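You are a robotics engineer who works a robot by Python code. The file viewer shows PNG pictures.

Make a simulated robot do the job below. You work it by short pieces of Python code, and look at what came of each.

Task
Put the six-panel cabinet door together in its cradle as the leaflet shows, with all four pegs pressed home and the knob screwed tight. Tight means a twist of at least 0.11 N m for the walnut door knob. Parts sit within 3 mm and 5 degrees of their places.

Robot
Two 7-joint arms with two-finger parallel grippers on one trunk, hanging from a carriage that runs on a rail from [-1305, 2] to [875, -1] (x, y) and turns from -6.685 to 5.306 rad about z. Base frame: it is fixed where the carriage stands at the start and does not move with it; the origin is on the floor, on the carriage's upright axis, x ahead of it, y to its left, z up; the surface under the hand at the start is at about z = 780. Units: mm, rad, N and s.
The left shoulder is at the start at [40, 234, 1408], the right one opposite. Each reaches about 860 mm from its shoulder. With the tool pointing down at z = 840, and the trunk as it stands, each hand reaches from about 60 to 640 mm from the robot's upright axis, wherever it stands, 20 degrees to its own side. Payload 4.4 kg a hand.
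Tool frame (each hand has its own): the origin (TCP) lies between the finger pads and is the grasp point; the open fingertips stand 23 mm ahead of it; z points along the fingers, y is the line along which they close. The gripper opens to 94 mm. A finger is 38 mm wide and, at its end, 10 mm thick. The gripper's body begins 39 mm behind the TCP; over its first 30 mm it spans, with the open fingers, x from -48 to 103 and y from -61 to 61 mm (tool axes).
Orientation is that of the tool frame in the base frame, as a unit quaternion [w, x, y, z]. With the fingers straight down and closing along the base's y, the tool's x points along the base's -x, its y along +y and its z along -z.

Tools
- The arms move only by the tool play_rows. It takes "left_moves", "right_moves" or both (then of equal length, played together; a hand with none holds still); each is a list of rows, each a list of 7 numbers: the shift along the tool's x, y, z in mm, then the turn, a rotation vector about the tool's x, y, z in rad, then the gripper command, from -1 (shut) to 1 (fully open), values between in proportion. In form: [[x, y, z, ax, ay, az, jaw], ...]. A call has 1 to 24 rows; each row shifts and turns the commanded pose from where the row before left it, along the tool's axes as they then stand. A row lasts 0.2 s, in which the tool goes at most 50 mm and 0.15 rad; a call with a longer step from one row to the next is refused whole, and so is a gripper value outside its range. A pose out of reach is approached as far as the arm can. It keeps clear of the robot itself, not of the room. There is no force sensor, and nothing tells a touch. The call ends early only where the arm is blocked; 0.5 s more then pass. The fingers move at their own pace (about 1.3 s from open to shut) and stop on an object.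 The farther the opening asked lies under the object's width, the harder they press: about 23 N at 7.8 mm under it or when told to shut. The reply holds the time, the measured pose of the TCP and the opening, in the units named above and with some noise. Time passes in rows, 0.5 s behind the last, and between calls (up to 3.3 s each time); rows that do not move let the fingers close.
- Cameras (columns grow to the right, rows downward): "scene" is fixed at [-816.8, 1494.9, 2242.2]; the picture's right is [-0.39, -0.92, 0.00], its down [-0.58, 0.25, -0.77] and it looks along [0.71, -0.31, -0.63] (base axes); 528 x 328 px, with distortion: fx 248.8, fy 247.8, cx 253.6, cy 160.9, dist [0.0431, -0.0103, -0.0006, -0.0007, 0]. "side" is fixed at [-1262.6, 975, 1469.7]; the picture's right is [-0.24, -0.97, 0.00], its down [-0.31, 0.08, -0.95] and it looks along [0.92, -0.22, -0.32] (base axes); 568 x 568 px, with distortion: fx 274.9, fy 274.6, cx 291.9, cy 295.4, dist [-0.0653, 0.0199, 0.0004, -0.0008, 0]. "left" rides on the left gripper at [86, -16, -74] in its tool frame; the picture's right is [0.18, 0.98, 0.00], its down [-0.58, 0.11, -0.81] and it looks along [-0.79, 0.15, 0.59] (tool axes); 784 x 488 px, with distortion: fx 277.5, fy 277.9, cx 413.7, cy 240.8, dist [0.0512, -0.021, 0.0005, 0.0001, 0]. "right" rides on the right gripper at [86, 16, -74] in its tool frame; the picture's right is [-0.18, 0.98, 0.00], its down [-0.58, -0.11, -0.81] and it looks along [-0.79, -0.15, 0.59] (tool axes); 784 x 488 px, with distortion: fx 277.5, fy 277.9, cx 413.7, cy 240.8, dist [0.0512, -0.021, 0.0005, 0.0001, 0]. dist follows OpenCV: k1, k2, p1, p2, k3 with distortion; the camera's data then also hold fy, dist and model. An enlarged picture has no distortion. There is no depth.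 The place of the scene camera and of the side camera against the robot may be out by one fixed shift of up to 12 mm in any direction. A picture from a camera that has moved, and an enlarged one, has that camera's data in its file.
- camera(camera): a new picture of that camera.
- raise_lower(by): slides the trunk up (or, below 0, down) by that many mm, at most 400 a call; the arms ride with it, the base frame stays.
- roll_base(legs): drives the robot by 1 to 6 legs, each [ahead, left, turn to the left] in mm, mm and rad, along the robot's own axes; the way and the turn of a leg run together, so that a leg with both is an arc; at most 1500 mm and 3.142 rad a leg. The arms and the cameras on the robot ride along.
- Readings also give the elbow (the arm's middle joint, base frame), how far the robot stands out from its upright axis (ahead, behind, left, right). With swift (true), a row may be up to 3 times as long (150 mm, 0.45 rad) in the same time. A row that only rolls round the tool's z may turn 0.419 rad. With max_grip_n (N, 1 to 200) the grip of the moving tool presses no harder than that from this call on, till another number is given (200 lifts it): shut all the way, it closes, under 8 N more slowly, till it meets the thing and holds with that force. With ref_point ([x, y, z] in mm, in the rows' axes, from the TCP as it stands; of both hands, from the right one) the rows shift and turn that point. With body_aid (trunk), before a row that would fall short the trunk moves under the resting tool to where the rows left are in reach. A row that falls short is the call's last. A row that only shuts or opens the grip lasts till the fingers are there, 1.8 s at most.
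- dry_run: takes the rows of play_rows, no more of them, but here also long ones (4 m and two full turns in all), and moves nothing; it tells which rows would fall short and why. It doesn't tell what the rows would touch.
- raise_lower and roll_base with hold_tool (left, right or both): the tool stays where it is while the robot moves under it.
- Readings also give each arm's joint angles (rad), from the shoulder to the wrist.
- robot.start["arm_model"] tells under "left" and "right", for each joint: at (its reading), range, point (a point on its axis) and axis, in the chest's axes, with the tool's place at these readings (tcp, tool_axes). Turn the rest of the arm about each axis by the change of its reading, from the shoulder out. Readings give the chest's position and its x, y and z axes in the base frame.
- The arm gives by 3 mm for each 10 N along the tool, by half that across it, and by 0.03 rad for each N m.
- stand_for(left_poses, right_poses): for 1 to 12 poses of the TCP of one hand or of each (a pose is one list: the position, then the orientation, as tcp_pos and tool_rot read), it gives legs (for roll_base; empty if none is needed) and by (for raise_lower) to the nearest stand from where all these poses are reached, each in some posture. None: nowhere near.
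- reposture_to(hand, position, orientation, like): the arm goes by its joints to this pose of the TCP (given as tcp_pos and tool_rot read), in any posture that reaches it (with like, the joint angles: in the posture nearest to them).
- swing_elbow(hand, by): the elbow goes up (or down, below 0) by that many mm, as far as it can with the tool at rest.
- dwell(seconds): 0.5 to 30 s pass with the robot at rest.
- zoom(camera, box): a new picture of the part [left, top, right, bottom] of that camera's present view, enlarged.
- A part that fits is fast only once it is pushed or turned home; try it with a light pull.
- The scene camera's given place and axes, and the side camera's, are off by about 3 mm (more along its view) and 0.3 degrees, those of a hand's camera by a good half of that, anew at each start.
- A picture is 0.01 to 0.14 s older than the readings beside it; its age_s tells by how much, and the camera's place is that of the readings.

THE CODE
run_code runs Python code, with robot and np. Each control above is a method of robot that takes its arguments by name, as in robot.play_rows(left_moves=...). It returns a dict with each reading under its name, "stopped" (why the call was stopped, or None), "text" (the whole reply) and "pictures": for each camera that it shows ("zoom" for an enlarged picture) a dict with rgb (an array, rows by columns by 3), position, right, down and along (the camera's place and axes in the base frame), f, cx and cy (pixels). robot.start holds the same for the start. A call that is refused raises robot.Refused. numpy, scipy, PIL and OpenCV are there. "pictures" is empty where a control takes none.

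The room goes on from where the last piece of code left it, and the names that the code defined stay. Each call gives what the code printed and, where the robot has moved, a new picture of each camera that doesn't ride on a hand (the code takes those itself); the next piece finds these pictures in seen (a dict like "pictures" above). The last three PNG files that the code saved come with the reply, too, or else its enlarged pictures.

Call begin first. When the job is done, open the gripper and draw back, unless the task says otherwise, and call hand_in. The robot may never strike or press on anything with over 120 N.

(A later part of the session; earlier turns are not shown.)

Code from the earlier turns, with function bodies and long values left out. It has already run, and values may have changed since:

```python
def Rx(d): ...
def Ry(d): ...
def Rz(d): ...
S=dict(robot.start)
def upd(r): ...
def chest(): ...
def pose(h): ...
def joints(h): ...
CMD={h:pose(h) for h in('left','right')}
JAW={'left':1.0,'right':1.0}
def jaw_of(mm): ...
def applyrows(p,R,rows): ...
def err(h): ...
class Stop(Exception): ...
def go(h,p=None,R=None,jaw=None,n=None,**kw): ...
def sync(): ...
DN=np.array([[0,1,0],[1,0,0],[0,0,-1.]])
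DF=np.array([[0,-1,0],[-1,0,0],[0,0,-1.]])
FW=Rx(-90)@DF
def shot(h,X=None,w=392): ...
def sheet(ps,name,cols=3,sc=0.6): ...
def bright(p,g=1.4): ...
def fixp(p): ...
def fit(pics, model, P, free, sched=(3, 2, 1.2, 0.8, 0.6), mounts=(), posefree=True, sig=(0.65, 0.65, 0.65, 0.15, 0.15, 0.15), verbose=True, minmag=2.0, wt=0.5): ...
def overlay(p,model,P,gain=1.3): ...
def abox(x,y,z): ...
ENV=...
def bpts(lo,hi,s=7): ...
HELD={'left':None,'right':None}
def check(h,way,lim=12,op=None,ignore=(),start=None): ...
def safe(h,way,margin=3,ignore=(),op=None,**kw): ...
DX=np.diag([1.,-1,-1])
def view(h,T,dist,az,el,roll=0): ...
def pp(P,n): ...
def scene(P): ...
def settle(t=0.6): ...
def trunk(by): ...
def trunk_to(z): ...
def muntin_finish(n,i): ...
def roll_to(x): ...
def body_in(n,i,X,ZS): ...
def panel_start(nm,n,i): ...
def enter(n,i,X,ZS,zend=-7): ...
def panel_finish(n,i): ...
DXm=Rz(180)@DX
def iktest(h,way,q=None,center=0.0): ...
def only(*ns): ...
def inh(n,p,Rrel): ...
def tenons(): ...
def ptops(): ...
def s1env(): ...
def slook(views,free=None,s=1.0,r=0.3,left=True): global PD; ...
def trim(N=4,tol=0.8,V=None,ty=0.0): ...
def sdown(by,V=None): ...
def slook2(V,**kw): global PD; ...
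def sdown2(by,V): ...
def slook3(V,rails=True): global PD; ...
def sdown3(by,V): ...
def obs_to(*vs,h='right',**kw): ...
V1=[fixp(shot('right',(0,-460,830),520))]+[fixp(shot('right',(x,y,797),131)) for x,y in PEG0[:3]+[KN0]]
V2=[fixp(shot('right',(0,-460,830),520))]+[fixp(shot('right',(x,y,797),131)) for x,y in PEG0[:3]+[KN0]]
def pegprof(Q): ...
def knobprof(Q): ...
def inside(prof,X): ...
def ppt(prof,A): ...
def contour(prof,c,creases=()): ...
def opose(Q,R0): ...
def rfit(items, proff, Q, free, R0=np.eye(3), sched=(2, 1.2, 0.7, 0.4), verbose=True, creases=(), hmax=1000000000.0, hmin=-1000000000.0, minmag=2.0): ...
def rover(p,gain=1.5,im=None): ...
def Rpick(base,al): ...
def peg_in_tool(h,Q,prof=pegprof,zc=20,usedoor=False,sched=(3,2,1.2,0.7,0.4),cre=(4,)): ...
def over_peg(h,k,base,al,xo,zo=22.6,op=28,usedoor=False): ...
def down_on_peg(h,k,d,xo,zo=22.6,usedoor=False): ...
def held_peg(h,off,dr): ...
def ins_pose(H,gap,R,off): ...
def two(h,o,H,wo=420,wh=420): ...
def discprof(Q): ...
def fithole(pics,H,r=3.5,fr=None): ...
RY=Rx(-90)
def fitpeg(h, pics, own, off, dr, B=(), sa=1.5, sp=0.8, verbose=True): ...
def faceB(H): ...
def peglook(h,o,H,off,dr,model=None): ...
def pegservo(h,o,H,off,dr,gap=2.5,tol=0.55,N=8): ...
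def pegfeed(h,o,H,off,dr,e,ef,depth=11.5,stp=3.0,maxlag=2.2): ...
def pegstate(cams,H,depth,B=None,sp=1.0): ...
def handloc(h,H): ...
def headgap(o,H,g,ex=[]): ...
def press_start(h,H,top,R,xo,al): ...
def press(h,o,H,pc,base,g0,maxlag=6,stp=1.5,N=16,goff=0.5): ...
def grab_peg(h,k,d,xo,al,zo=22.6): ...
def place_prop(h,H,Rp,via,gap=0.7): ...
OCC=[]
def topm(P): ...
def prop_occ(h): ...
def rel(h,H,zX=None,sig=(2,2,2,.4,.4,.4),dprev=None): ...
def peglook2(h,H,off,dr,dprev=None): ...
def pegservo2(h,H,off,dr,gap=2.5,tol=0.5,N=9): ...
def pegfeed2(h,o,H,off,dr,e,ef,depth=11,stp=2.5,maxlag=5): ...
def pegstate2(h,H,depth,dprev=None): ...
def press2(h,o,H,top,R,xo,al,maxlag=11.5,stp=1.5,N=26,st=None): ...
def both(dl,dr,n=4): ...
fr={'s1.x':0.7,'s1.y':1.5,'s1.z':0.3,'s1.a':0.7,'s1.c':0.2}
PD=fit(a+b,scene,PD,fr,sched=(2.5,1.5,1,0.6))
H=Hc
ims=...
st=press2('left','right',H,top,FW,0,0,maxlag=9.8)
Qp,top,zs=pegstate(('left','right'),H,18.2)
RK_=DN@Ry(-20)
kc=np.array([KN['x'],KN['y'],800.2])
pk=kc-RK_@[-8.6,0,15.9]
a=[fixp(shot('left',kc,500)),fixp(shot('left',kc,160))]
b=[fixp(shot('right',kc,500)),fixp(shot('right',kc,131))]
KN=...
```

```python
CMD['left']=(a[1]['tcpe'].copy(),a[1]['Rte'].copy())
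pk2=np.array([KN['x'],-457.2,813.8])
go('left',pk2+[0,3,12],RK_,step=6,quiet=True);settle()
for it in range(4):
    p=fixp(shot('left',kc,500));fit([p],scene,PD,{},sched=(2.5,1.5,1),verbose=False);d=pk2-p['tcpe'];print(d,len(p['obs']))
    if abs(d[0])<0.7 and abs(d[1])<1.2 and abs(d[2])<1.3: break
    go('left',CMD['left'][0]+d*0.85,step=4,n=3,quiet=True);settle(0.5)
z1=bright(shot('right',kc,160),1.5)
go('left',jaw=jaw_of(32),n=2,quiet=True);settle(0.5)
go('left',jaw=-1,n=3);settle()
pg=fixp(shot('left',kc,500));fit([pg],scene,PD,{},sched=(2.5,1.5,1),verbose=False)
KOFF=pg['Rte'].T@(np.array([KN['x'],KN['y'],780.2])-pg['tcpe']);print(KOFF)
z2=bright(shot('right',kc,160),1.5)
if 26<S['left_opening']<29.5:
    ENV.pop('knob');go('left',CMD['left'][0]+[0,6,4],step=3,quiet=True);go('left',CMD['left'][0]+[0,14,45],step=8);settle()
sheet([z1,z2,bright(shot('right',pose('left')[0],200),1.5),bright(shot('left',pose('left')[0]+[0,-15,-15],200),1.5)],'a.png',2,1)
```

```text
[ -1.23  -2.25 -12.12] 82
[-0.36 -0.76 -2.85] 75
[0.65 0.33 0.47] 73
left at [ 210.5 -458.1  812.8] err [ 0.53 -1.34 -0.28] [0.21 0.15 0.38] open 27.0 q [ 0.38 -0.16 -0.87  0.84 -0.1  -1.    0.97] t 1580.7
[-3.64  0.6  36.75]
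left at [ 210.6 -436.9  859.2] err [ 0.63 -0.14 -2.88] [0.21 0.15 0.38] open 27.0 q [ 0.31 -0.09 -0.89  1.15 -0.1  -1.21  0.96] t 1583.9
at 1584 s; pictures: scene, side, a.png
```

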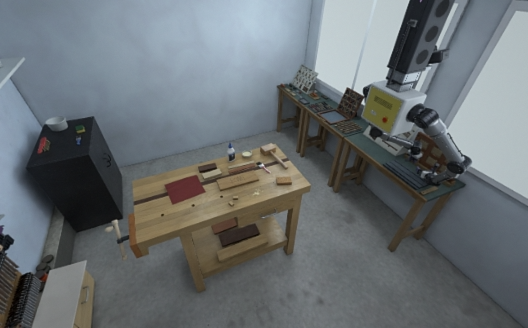

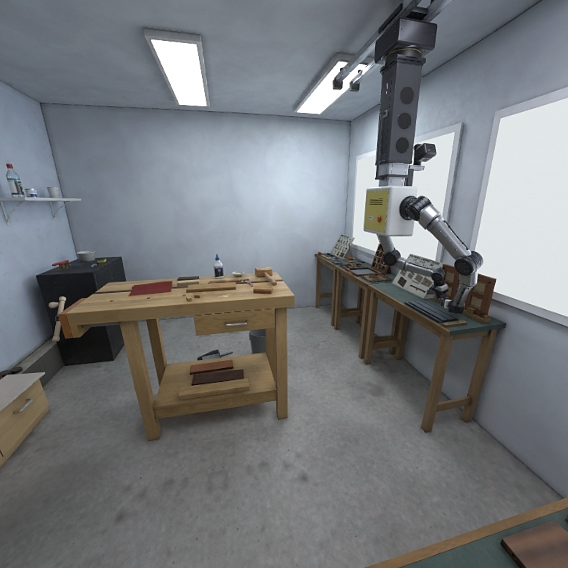

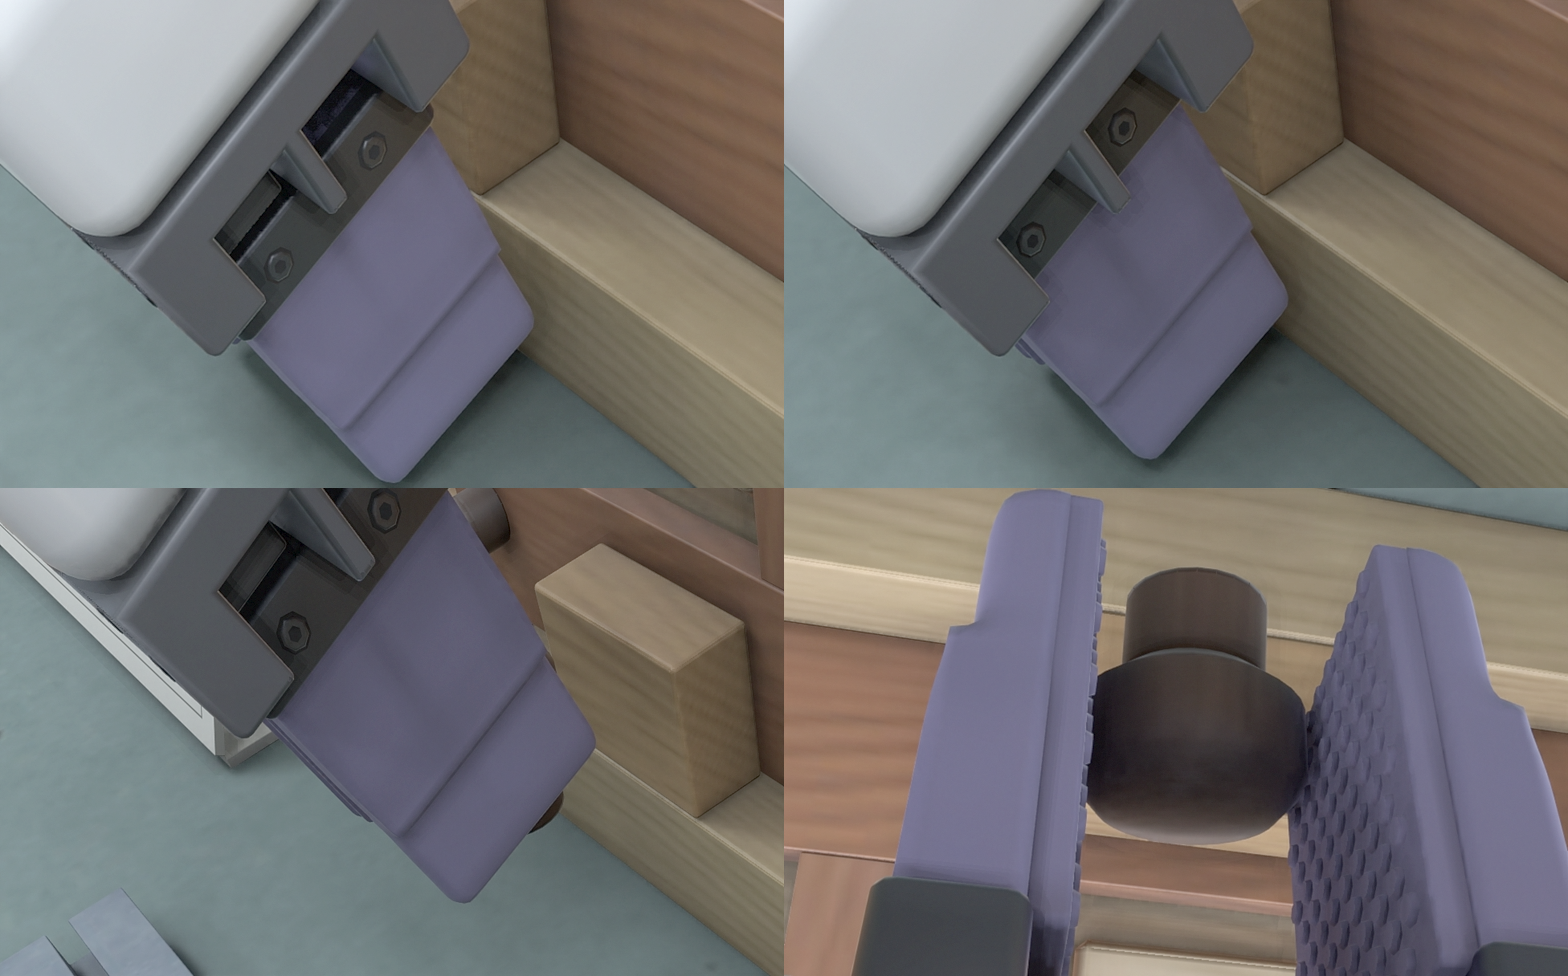

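```python
KOFF[1]=0;HELD['left']=KOFF+bpts((-14,-14,-28),(14,14,0),7)
Rd=DX@Ry(-20);kp=np.array([420,-320,780.4]);pd_=kp-Rd@KOFF
CMD['left']=pose('left')
safe('left',[(CMD['left'][0]+[30,40,50],RK_),(pd_+[0,0,80],Rd),(pd_+[0,0,15],Rd)],quiet=True,step=20);settle()
obs_to(view('right',kp+[0,0,10],300,50,25))
for it in range(3):
    p,R=pose('left');zb=(p+R@KOFF)[2]-780.4;print('stem above table',zb)
    if zb<0.3: break
    trunk(-max(1.0,zb-2 if zb>5 else zb+0.4));settle()
z1=bright(shot('right',kp+[0,0,10],160),1.5)
go('left',jaw=jaw_of(46),n=4,quiet=True);settle();HELD['left']=None
trunk(16);CMD['left']=pose('left')
go('left',CMD['left'][0]+[0,0,25],step=8,quiet=True)
go('left',kp+[0,0,75],DX,step=10,quiet=True);settle()
KN.update(x=kp[0],y=kp[1],z=780.3)
v,p=peg_in_tool('left',KN,knobprof,zc=15,sched=(4,3,2,1.2,0.7,0.4),cre=())
sheet([z1,rover(p),bright(shot('right',kp+[0,0,20],160),1.5)],'a.png',2,1)
```

```text
check left ikerr 0.0 q [ 0.37  0.69 -1.31  1.59  0.84 -0.8  -0.66] {('held', 'table'): (10.2, [436.0, -320.0, 829.0])}
check right ikerr 0.0 q [ 0.19  0.38 -1.73  1.18 -2.1  -0.99 -0.56] {('body', 'table'): (10.3, [236.0, -229.0, 837.0]), ('body', 'rack'): (-0.6, [210.0, -253.0, 842.0])}
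Traceback (most recent call last):
  File "code169", line 5, in <module>
    obs_to(view('right',kp+[0,0,10],300,50,25))
    ~~~~~~^^^^^^^^^^^^^^^^^^^^^^^^^^^^^^^^^^^^^
  File "code126", line 2, in obs_to
    CMD[h]=pose(h);safe(h,list(vs),quiet=True,**kw);settle()
                   ~~~~^^^^^^^^^^^^^^^^^^^^^^^^^^^^
  File "code29", line 48, in safe
    if m<margin: raise Stop('clearance %.1f'%m)
                 ^^^^^^^^^^^^^^^^^^^^^^^^^^^^^^
Stop: clearance -0.6
at 1590 s; pictures: scene, side
```

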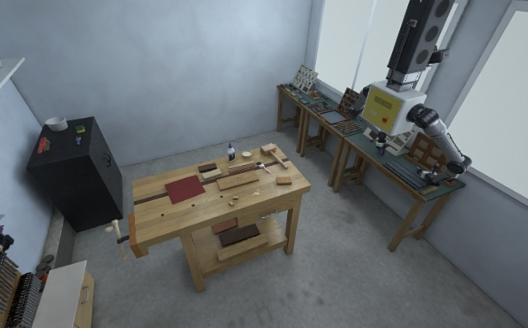

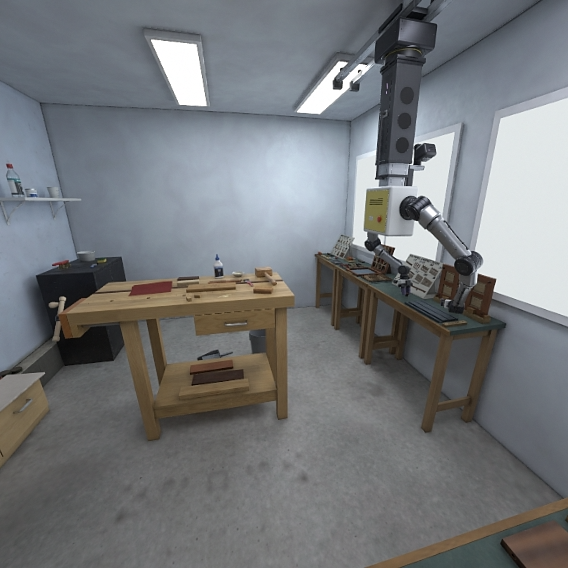

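```python
obs_to((pose('right')[0]+[0,20,60],pose('right')[1]),view('right',kp+[0,0,30],330,62,38))
print(pose('right')[0],check('right',[(CMD['right'][0]+[0,0,-60],CMD['right'][1])]))
for it in range(3):
    p,R=pose('left');zb=(p+R@KOFF)[2]-780.4;print('stem above table',zb)
    if zb<0.3: break
    trunk(-max(1.0,zb-2 if zb>5 else zb+0.4));settle()
z1=bright(shot('right',kp+[0,0,10],160),1.5)
go('left',jaw=jaw_of(46),n=4,quiet=True);settle();HELD['left']=None
trunk(16);CMD['left']=pose('left')
go('left',CMD['left'][0]+[0,0,25],step=8,quiet=True)
go('left',kp+[0,0,75],DX,step=10,quiet=True);settle()
KN.update(x=kp[0],y=kp[1],z=780.3)
v,p=peg_in_tool('left',KN,knobprof,zc=15,sched=(4,3,2,1.2,0.7,0.4),cre=())
sheet([z1,rover(p),bright(shot('right',kp+[0,0,20],160),1.5)],'a.png',2,1)
```

```text
check right ikerr 0.0 q [ 0.33  0.67 -1.67  1.71 -1.9  -0.47 -0.78] {}
check right ikerr 0.0 q [ 0.38  0.56 -1.8   1.45 -2.01 -0.62 -0.59] {}
[ 234.4 -236.2  914.2] 21.6
stem above table 16.26443536454724
stem above table 1.4644353645472847
stem above table -1.0355646354527153
   in tool [-1.33 -0.81 64.8 ] n 63 moved [-0.22  0.54 -0.6 ]
at 1602 s; pictures: scene, side, a.png
```

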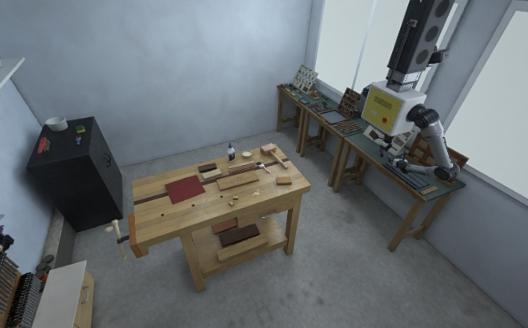

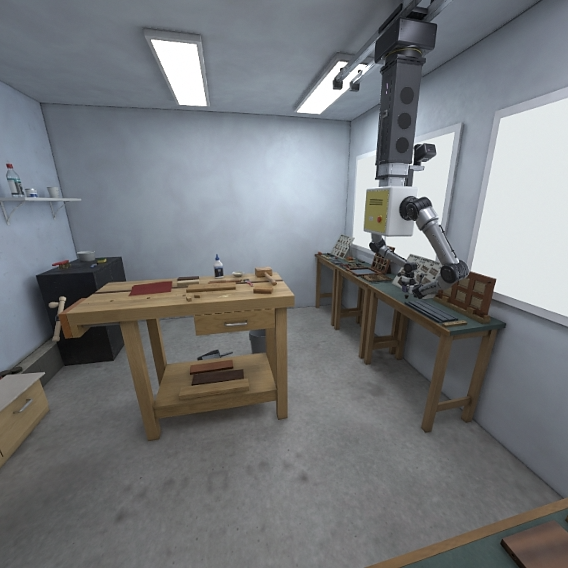

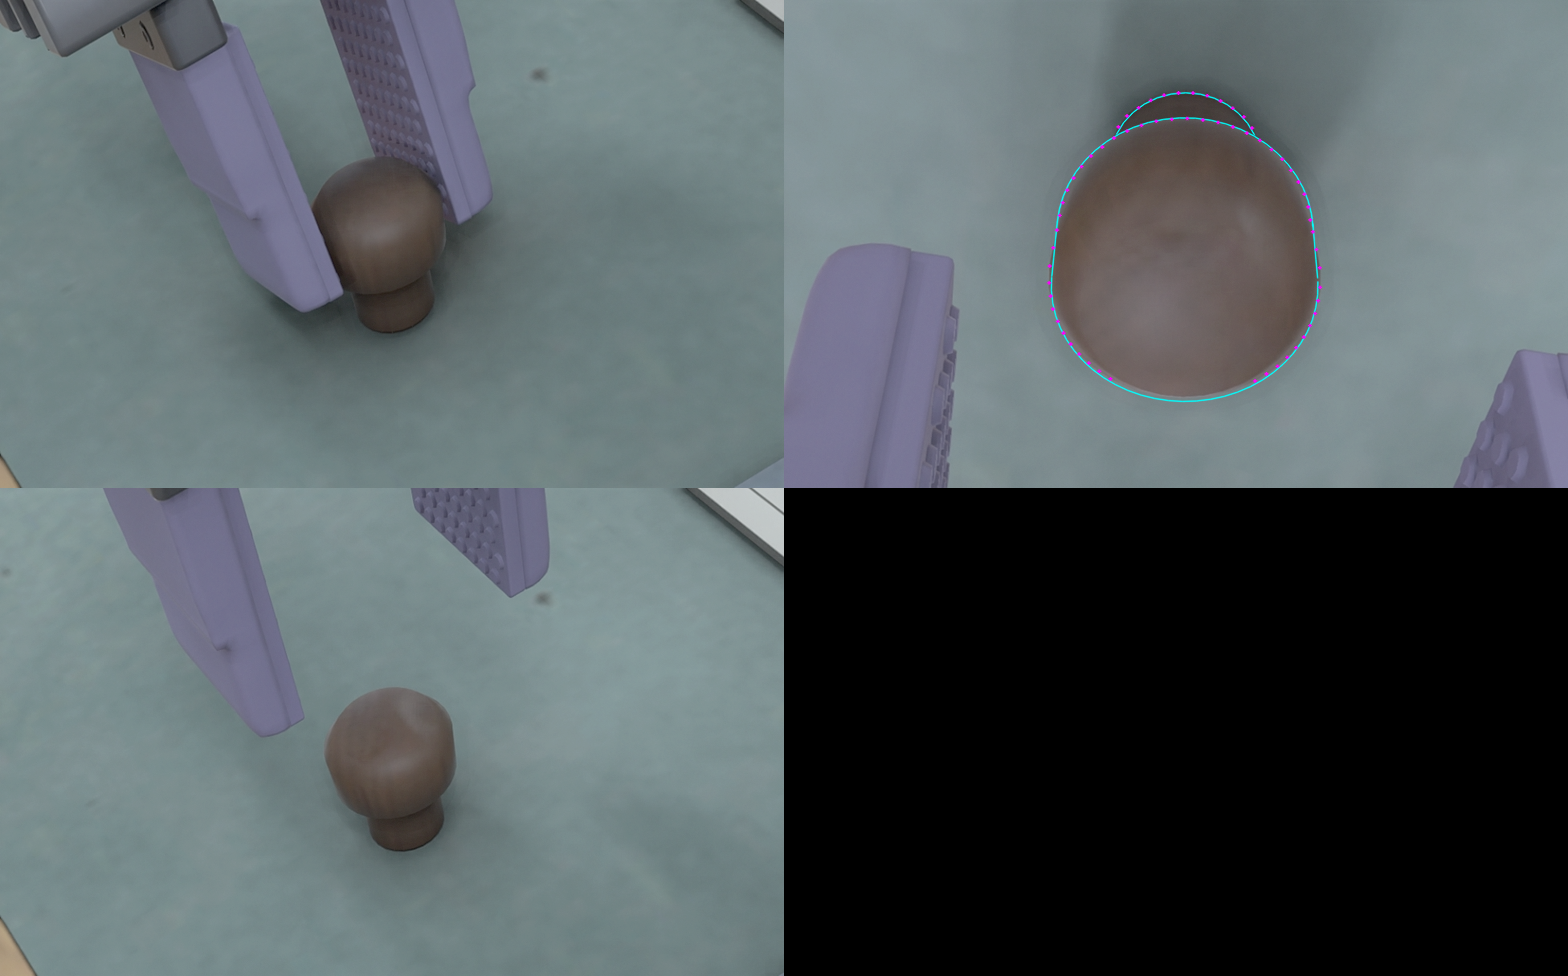

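```python
tgt=np.array([0,0,23.0]);d=p['Rte']@(v-tgt)
go('left',CMD['left'][0]+d+[0,0,4],DX,step=6,quiet=True);settle()
for it in range(9):
    v,p=peg_in_tool('left',KN,knobprof,zc=15,sched=(3,2,1.2,0.7,0.4),cre=());e=v-tgt
    if abs(e[0])<0.35 and abs(e[1])<0.6 and abs(e[2])<0.9: break
    e[2]*=abs(e[2])>0.6;e[1]*=abs(e[1])>0.4
    go('left',CMD['left'][0]+0.6*p['Rte']@e,n=2,quiet=True);settle(0.5)
print(err('left'))
go('left',jaw=jaw_of(31),n=3,quiet=True);settle(0.5);go('left',jaw=-1,n=3);settle()
v,p2=peg_in_tool('left',KN,knobprof,zc=15,sched=(2,1.2,0.7,0.4),cre=())
sheet([rover(p),rover(p2)],'a.png',2,1)
```

```text
in tool [ 1.71 -0.08 27.97] n 77 moved [-1.46  1.83 -0.84]
   in tool [ 0.38  0.26 23.98] n 73 moved [-0.55  0.65 -1.55]
   in tool [ 0.47  0.39 24.09] n 73 moved [-0.55  0.62 -1.56]
   in tool [ 0.17  0.54 23.52] n 78 moved [-1.02  1.3  -0.91]
(array([-0.99,  1.4 ,  1.02]), array([0.23, 0.23, 0.23]))
left at [ 419.1 -317.6  814.3] err [-0.99  1.5   0.92] [0.23 0.23 0.23] open 26.9 q [ 0.41  0.55 -1.37  1.55  0.56 -1.16 -0.41] t 1610.6
   in tool [ 0.16  0.68 23.44] n 52 moved [-1.03  1.26 -0.88]
at 1611 s; pictures: scene, side, a.png
```

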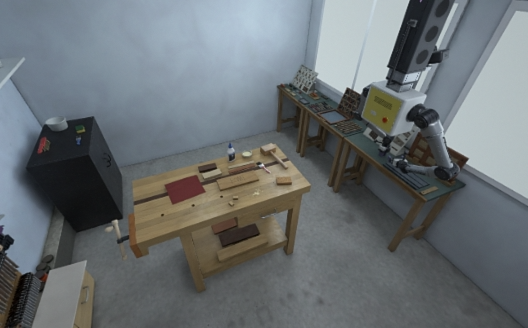

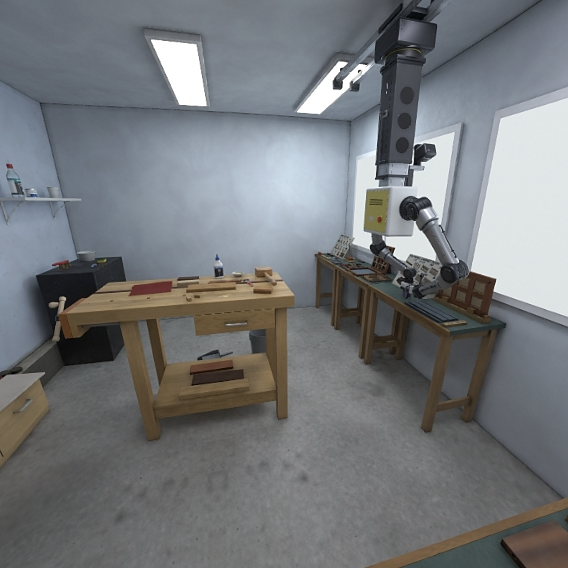

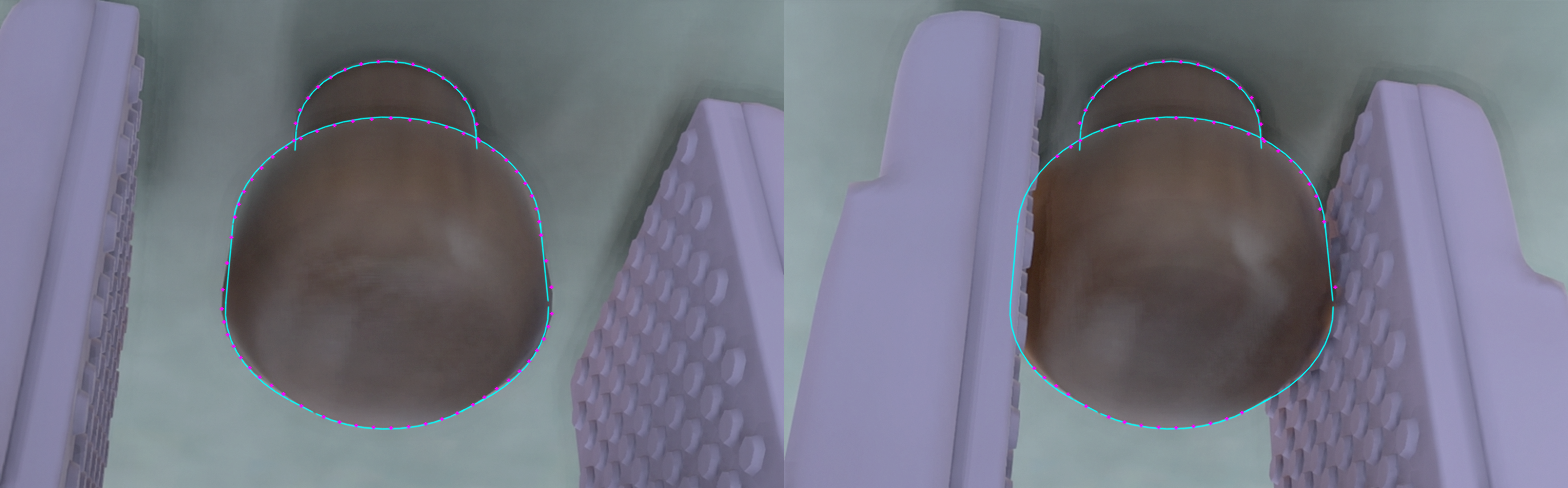

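```python
KOFF=np.array([0.15,0.3,23.4]);HELD['left']=KOFF+bpts((-9,-9,0),(9,9,11.5),4)
trunk(25);sync()
safe('right',[((120,-280,1020),Rz(55)@Rx(-95)@DF)],quiet=True,step=20)
Rl=Rz(-75)@Rx(-10)@FW
safe('left',[((420,-320,950),DX),((400,-370,1020),Rl)],quiet=True,step=20);settle()
T=pose('left')[0]+pose('left')[1]@[0,0,35]
obs_to(view('right',T,270,72,20))
z=fixp(shot('right',T,131))
sheet([bright(z,2.0)],'a.png',1,2)
```

```text
check right ikerr 0.0 q [ 0.47  0.92 -1.77  1.8  -2.15 -0.89 -0.44] {}
check left ikerr 0.0 q [ 0.81  0.74 -2.    1.52 -2.36 -1.03 -0.  ] {}
check right ikerr 0.0 q [ 0.73  0.74 -1.87  1.72 -2.31 -0.72 -0.15] {}
at 1624 s; pictures: scene, side, a.png
```

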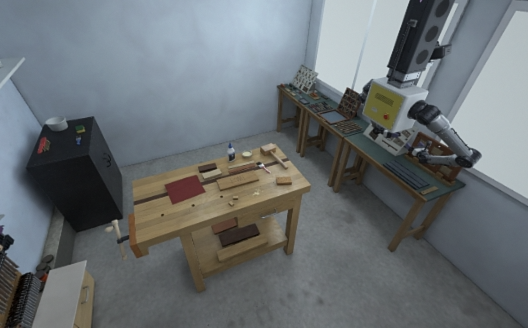

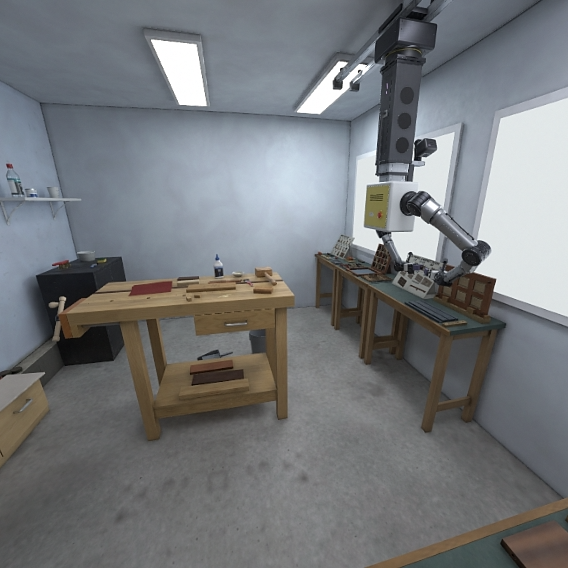

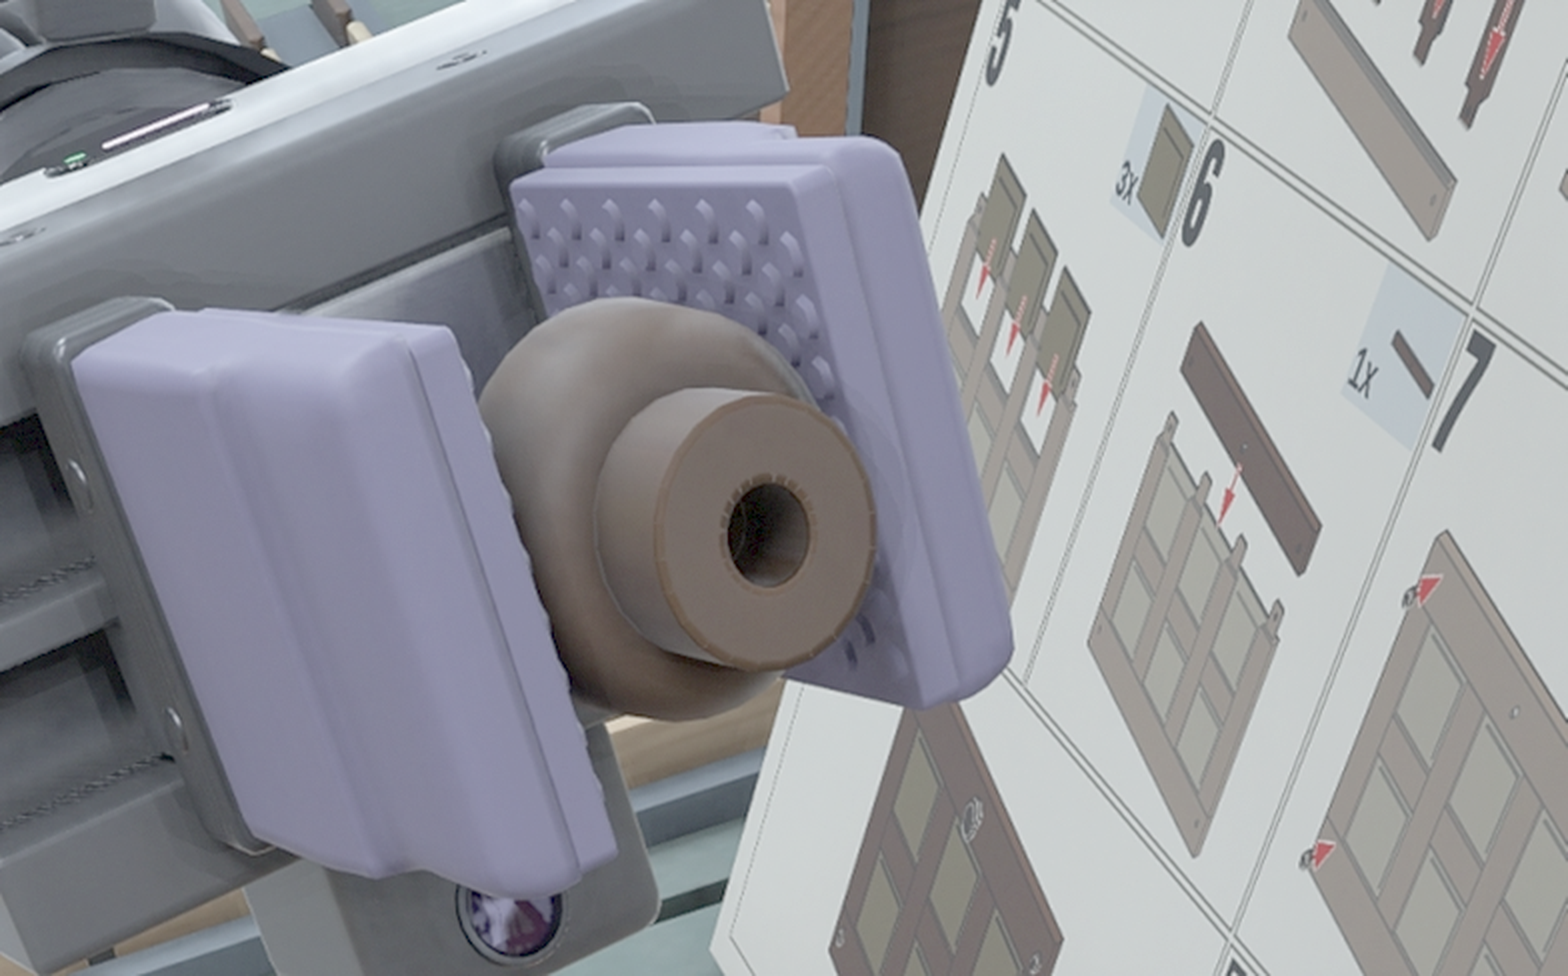

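```python
sync()
safe('right',[((60,-300,1060),Rz(30)@Rx(-85)@DF)],quiet=True,step=20)
safe('left',[((330,-400,1040),FW)],quiet=True,step=20)
roll_to(100)
R_,t_=pp(PD,'s1');ST=t_+R_@[0,10.8,20.6];print(ST)
def knob_pose(gap,R=FW): return ST+[0,gap+KN['hs'],0]-R@KOFF
safe('left',[(knob_pose(35),FW)],quiet=True,step=15);settle()
print(joints('left'),chest()[0],S['left_elbow'],S["left joints allow a turn about the tool's z of"])
for sg in(1,-1):
    r=robot.dry_run(left_moves=[[0,0,0,0,0,sg*0.25,-1]]*20);print(sg,r['text'][:600])
```

```text
check right ikerr 0.0 q [ 0.25  1.08 -1.49  2.07 -1.58 -0.86 -0.92] {}
check left ikerr 0.0 q [ 0.25  0.41 -1.33  1.74 -1.27 -1.31 -1.4 ] {}
None [103.5, 2.6, -1.592]
[ 114.55 -507.04 1038.02]
check left ikerr 0.0 q [ 0.33  0.3  -1.33  1.61 -1.22 -1.28 -1.41] {}
[ 0.33  0.3  -1.32  1.61 -1.22 -1.27 -1.41] [ 103.1   -0.4 1462.9] [415.1, -172.0, 1120.8] [2.269, -4.363]
1 left hand would fall short: row 10, 11, 12, 13, 14, 15, 16, 17, 18, 19, 20 (row 10: joint 3, 6, 7 at its end (1 is at the shoulder); short by 0.0 mm and 0.122 rad; another posture of the arm reaches the last pose; with body_aid the robot looks for a place from which the rows are in reach)
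-1 left hand would fall short: row 19, 20 (row 19: joint 7 at its end (1 is at the shoulder); short by 1.0 mm and 0.244 rad; another posture of the arm reaches the last pose; with body_aid the robot looks for a place from which the rows are in reach)
at 1634 s; pictures: scene, side
```

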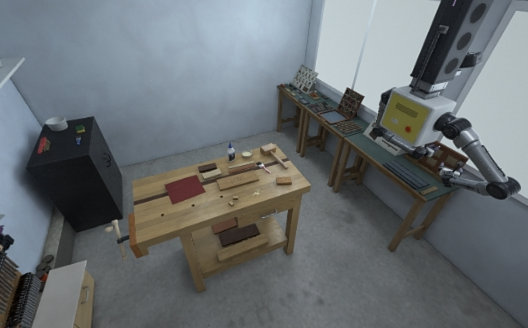

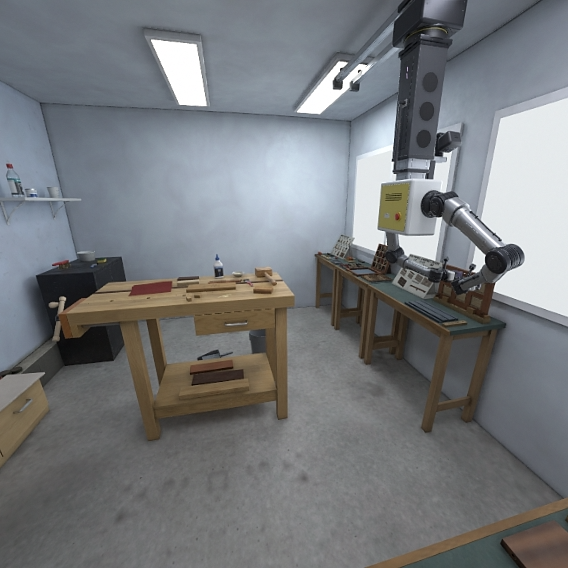

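```python
obs_to(view('right',ST,310,68,18))
def studprof(Q): return np.array([(0,0),(Q['r'],0),(Q['r'],Q['L']-Q['ch']),(Q['rt'],Q['L']),(0,Q['L'])],float)
a,b=two('left','right',ST,wo=520,wh=560);fit(a+b,scene,PD,{},sched=(2.5,1.5,1))
fr={'s1.x':0.5,'s1.y':1.0,'s1.z':0.3,'s1.a':0.5,'s1.c':0.2}
for k in range(4): fr.update({'r%d.y'%k:0.3,'r%d.a'%k:0.3})
PD=fit(a+b,scene,PD,fr,sched=(2,1.5,1,0.6))
R_,t_=pp(PD,'s1');ST=t_+R_@[0,10.8,20.6]
SQ=dict(r=3,L=10,ch=1.2,rt=2,x=ST[0],y=ST[1],z=ST[2],a=0,b=0,c=0)
SQ=rfit([(a[1],[]),(b[1],[])],studprof,SQ,dict(x=1,y=0.3,z=1,r=.3,L=1,ch=.4,rt=.4),R0=RY,creases=(3,),hmin=0.5)
print(np.array([SQ[k] for k in 'xyz'])-ST)
ims=[rover(a[1]),rover(b[1])]
ROLL=0.0
def rollway(th): return [(CMD['left'][0],CMD['left'][1]@Rz(np.degrees(t))) for t in np.linspace(0,th,int(abs(th)/1.0)+2)[1:]]
print(check('left',rollway(-4.2)),check('left',rollway(1.45)))
sheet(ims,'a.png',2,1)
```

```text
check right ikerr 0.0 q [ 0.84  0.85 -1.8   1.5  -2.47 -0.91  0.24] {('finger', 's1'): (2.0, [-84.0, -443.0, 1060.0]), ('finger', 'pegUR'): (4.5, [-84.0, -443.0, 1060.0])}
Traceback (most recent call last):
  File "code174", line 1, in <module>
    obs_to(view('right',ST,310,68,18))
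    ~~~~~~^^^^^^^^^^^^^^^^^^^^^^^^^^^^
  File "code126", line 2, in obs_to
    CMD[h]=pose(h);safe(h,list(vs),quiet=True,**kw);settle()
                   ~~~~^^^^^^^^^^^^^^^^^^^^^^^^^^^^
  File "code29", line 48, in safe
    if m<margin: raise Stop('clearance %.1f'%m)
                 ^^^^^^^^^^^^^^^^^^^^^^^^^^^^^^
Stop: clearance 2.0
at 1634 s; pictures: none, as the robot has not moved
```

```python
go('right',jaw=jaw_of(40),n=2,quiet=True);settle(1.0)
obs_to(view('right',ST,310,65,18),margin=10)
def studprof(Q): return np.array([(0,0),(Q['r'],0),(Q['r'],Q['L']-Q['ch']),(Q['rt'],Q['L']),(0,Q['L'])],float)
a,b=two('left','right',ST,wo=520,wh=560);fit(a+b,scene,PD,{},sched=(2.5,1.5,1))
fr={'s1.x':0.5,'s1.y':1.0,'s1.z':0.3,'s1.a':0.5,'s1.c':0.2}
for k in range(4): fr.update({'r%d.y'%k:0.3,'r%d.a'%k:0.3})
PD=fit(a+b,scene,PD,fr,sched=(2,1.5,1,0.6))
R_,t_=pp(PD,'s1');ST=t_+R_@[0,10.8,20.6]
SQ=dict(r=3,L=10,ch=1.2,rt=2,x=ST[0],y=ST[1],z=ST[2],a=0,b=0,c=0)
SQ=rfit([(a[1],[]),(b[1],[])],studprof,SQ,dict(x=1,y=0.3,z=1,r=.3,L=1,ch=.4,rt=.4),R0=RY,creases=(3,),hmin=0.5)
print(np.array([SQ[k] for k in 'xyz'])-ST)
ims=[rover(a[1]),rover(b[1]),overlay(a[0],scene,PD),overlay(b[0],scene,PD)]
ROLL=0.0
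def rollway(th): return [(CMD['left'][0],CMD['left'][1]@Rz(np.degrees(t))) for t in np.linspace(0,th,int(abs(th)/1.0)+2)[1:]]
print(check('left',rollway(-4.2)),check('left',rollway(1.45)))
sheet(ims,'a.png',2,1)
```

```text
check right ikerr 0.0 q [ 0.8   0.87 -1.77  1.55 -2.42 -0.87  0.15] {}
n [249, 28, 195, 206] med mm [0.12, 0.28, 0.23, 0.11]
{}
n [246, 24, 191, 202] med mm [0.1, 0.11, 0.18, 0.07]
{'s1.x': '-0.08±0.26', 's1.y': '-1.15±0.17', 's1.z': '167.72±0.13', 's1.a': '-0.32±0.13', 's1.c': '0.01±0.05', 'r0.y': '-0.63±0.20', 'r0.a': '0.05±0.10', 'r1.y': '-0.39±0.22', 'r1.a': '0.17±0.09', 'r2.y': '-0.59±0.23', 'r2.a': '0.03±0.11', 'r3.y': '0.04±0.25', 'r3.a': '0.26±0.11'}
n [20, 12] med 0.04 {'x': '114.25±0.06', 'y': '-507.26±0.29', 'z': '1038.16±0.08', 'r': '2.91±0.06', 'L': '10.02±0.30', 'ch': '1.27±0.28', 'rt': '2.05±0.08'}
[0.03 0.   0.29]
check left ikerr 0.0 q [ 0.09  0.2  -1.    1.61 -1.43 -1.01  2.72] {}
check left ikerr 0.0 q [ 0.45  0.32 -1.5   1.61 -1.12 -1.41 -2.8 ] {}
25.5 25.5
at 1639 s; pictures: scene, side, a.png
```

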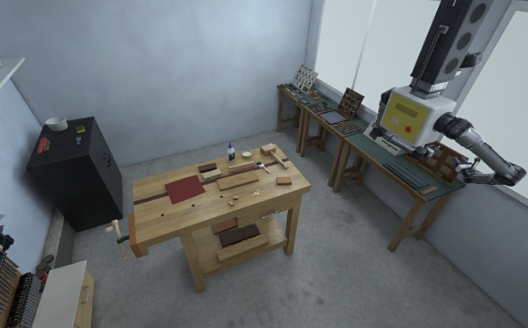

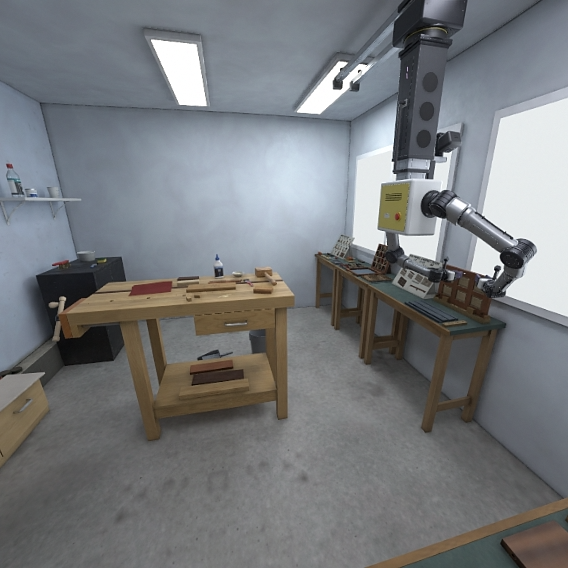

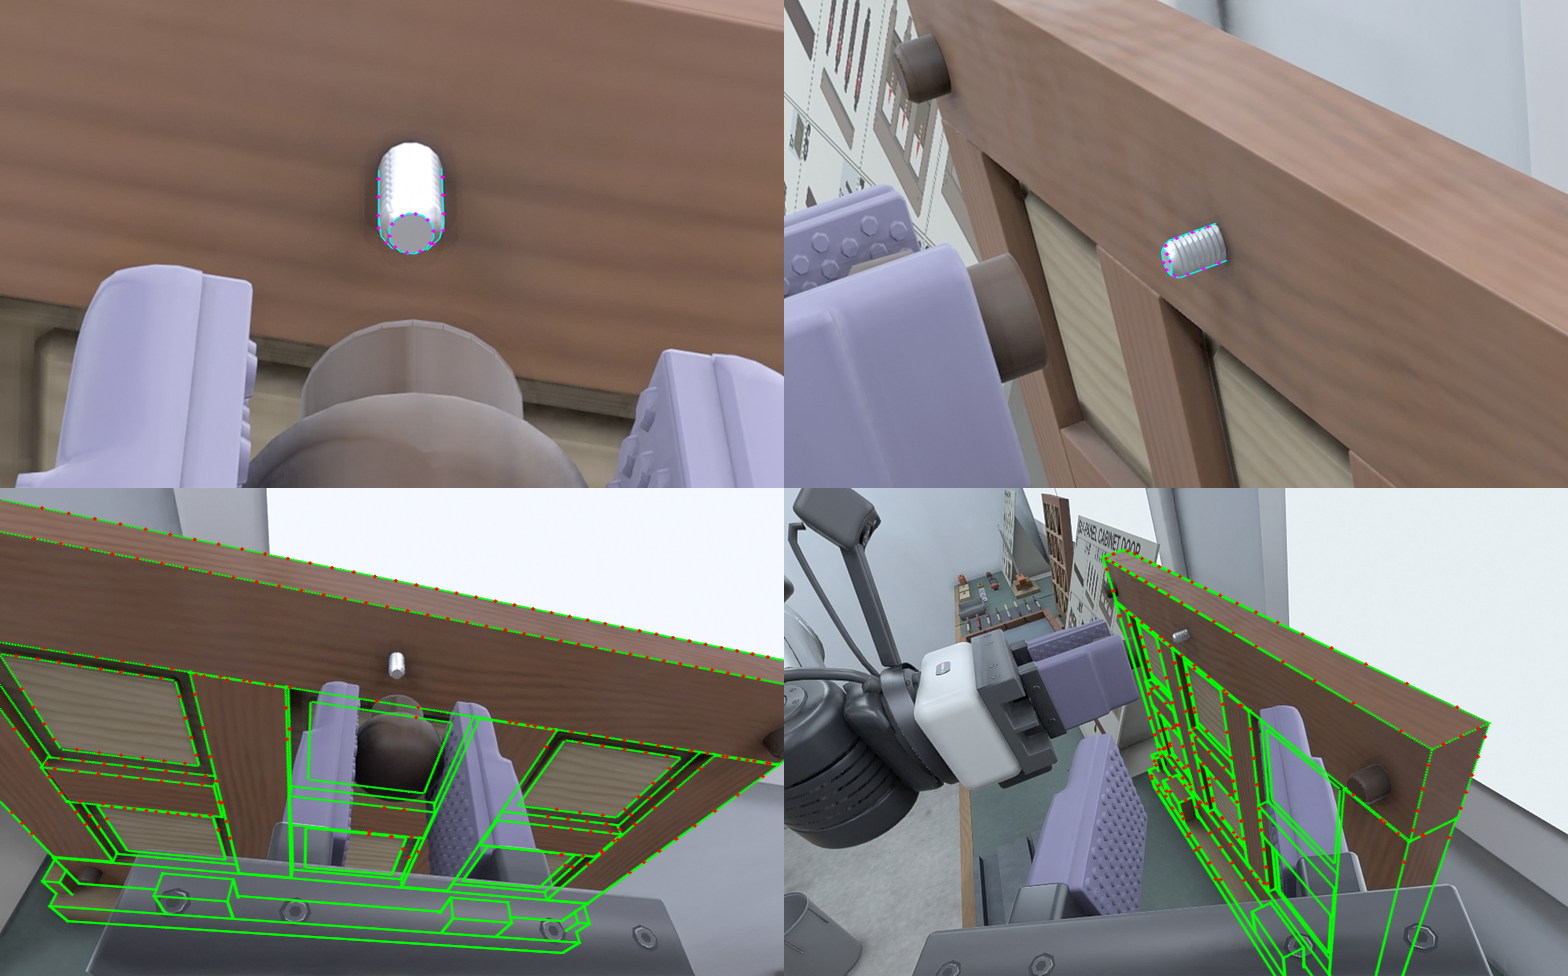

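```python
ST=np.array([SQ[k] for k in 'xyz'])
def roll(th,dy=0.0,step=0.3,d=None,**kw):
    global ROLL
    n=max(1,int(np.ceil(abs(th)/step)));p,R=CMD['left'];rows=[];dv=np.array([0,dy,0.]) if d is None else np.array(d,float)
    for i in range(n):
        v=R.T@dv/n;rows.append([*map(float,v),0.,0.,float(th/n),JAW['left']]);R=R@Rz(np.degrees(th/n))
    for i in range(0,n,24):
        r=upd(robot.play_rows(left_moves=rows[i:i+24],**kw));CMD['left']=applyrows(*CMD['left'],rows[i:i+24])
        if r['stopped']: print('STOPPED',r['stopped'],r['text']);raise Stop(r['stopped'])
    ROLL+=th
def knoblook(o='right',off=None,sp=0.8,sig=(.65,.65,.65,.15,.15,.15),model=None,verbose=True):
    off=KOFF if off is None else off;p,R=pose('left');X=p+R@(off+[0,0,6]);model=model or scene
    a=[fixp(shot('left',ST,600)),fixp(shot('left',X,170))];b=[fixp(shot(o,ST,500)),fixp(shot(o,X,131))] if o else []
    fit([a[0]]+b[:1],model,PD,{},sched=(2.5,1.5,1,0.7),verbose=False,sig=sig)
    for L in(a,b):
        if L: L[1]['d']=L[0]['d'].copy();fixp(L[1])
    own=a[1];ax=own['Rte'][:,2];tip=own['tcpe']+own['Rte']@off+ax*KN['hs'];w=np.degrees(np.cross([0,-1.,0],ax))
    Q=dict(KN,x=tip[0],y=tip[1],z=tip[2],a=w[0],b=0,c=w[2])
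    Q=rfit([(q,faceB(ST)) for q in [a[1]]+b[1:]],knobprof,Q,dict(x=sp,y=sp,z=sp,a=0.7,c=0.7),R0=RY,sched=(1.5,1,0.6,0.4),minmag=1.2,verbose=False)
    Rk,t=opose(Q,RY);off2=own['Rte'].T@(t+Rk@[0,0,KN['hs']]-own['tcpe']);e=t-ST
    if verbose: print('roll %.2f'%ROLL,'stem',e,'tilt %.1f %.1f'%(Q['a'],Q['c']),'off',off2,'hand',own['tcpe']-ST,'n',[0 if q['robs'] is None else len(q['robs']) for q in [a[1]]+b[1:]],'q',joints('left'))
    return e,Q,a,b
ims=[]
e,Q,a,b=knoblook();ims+=[rover(a[1]),rover(b[1])]
for th in(-1.4,-1.4,-1.4,1.4,1.4,1.4,1.4,-1.4):
    roll(th);settle(0.5);e,Q,a,b=knoblook()
    if len(ims)<8: ims+=[rover(a[1]),rover(b[1])]
sheet(ims,'a.png',2,0.8)
```

```text
roll 0.00 stem [ 0.41 35.06  0.38] tilt -1.0 -0.5 off [ 0.33  0.64 23.76] hand [ 1.31 70.36 -0.01] n [51, 14] q [ 0.33  0.3  -1.32  1.61 -1.22 -1.27 -1.41]
roll -1.40 stem [ 2.36 35.74 -0.47] tilt 0.0 0.5 off [-0.03  0.63 23.99] hand [ 2.4  71.27 -1.02] n [54, 24] q [ 0.22  0.27 -1.19  1.61 -1.31 -1.17 -0.04]
roll -2.80 stem [ 2.4  35.53 -1.77] tilt 1.2 0.5 off [ 0.47  0.59 23.61] hand [ 1.56 70.69 -1.31] n [52, 16] q [ 0.15  0.23 -1.08  1.61 -1.38 -1.08  1.33]
roll -4.20 stem [ 1.66 36.05 -1.55] tilt 0.8 -0.2 off [ 0.01  0.8  23.87] hand [ 1.34 71.47 -0.66] n [53, 15] q [ 0.08  0.2  -0.99  1.61 -1.44 -0.99  2.72]
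roll -2.80 stem [ 2.02 35.89 -1.05] tilt 1.0 0.3 off [ 0.42  0.59 23.67] hand [ 1.32 71.1  -0.8 ] n [52, 16] q [ 0.15  0.24 -1.08  1.61 -1.38 -1.07  1.35]
roll -1.40 stem [ 2.64 35.9  -1.03] tilt -0.1 0.5 off [ 0.09  0.6  23.82] hand [ 2.58 71.26 -1.65] n [52, 21] q [ 0.22  0.27 -1.19  1.61 -1.31 -1.17 -0.04]
roll 0.00 stem [ 2.93 36.4  -0.48] tilt -1.0 -0.3 off [ 0.32  0.66 23.78] hand [ 3.7  71.72 -0.9 ] n [53, 14] q [ 0.32  0.3  -1.32  1.61 -1.23 -1.27 -1.4 ]
roll 1.40 stem [ 2.97 35.26 -1.11] tilt 0.1 -0.4 off [ 0.1   0.62 23.81] hand [ 3.27 70.61 -0.38] n [51, 40] q [ 0.43  0.32 -1.48  1.61 -1.13 -1.39 -2.75]
roll 0.00 stem [ 2.29 35.01 -0.28] tilt -1.2 -0.4 off [ 0.25  0.68 23.85] hand [ 3.14 70.4  -0.75] n [51, 14] q [ 0.32  0.3  -1.31  1.61 -1.23 -1.27 -1.41]
at 1655 s; pictures: scene, side, a.png
```

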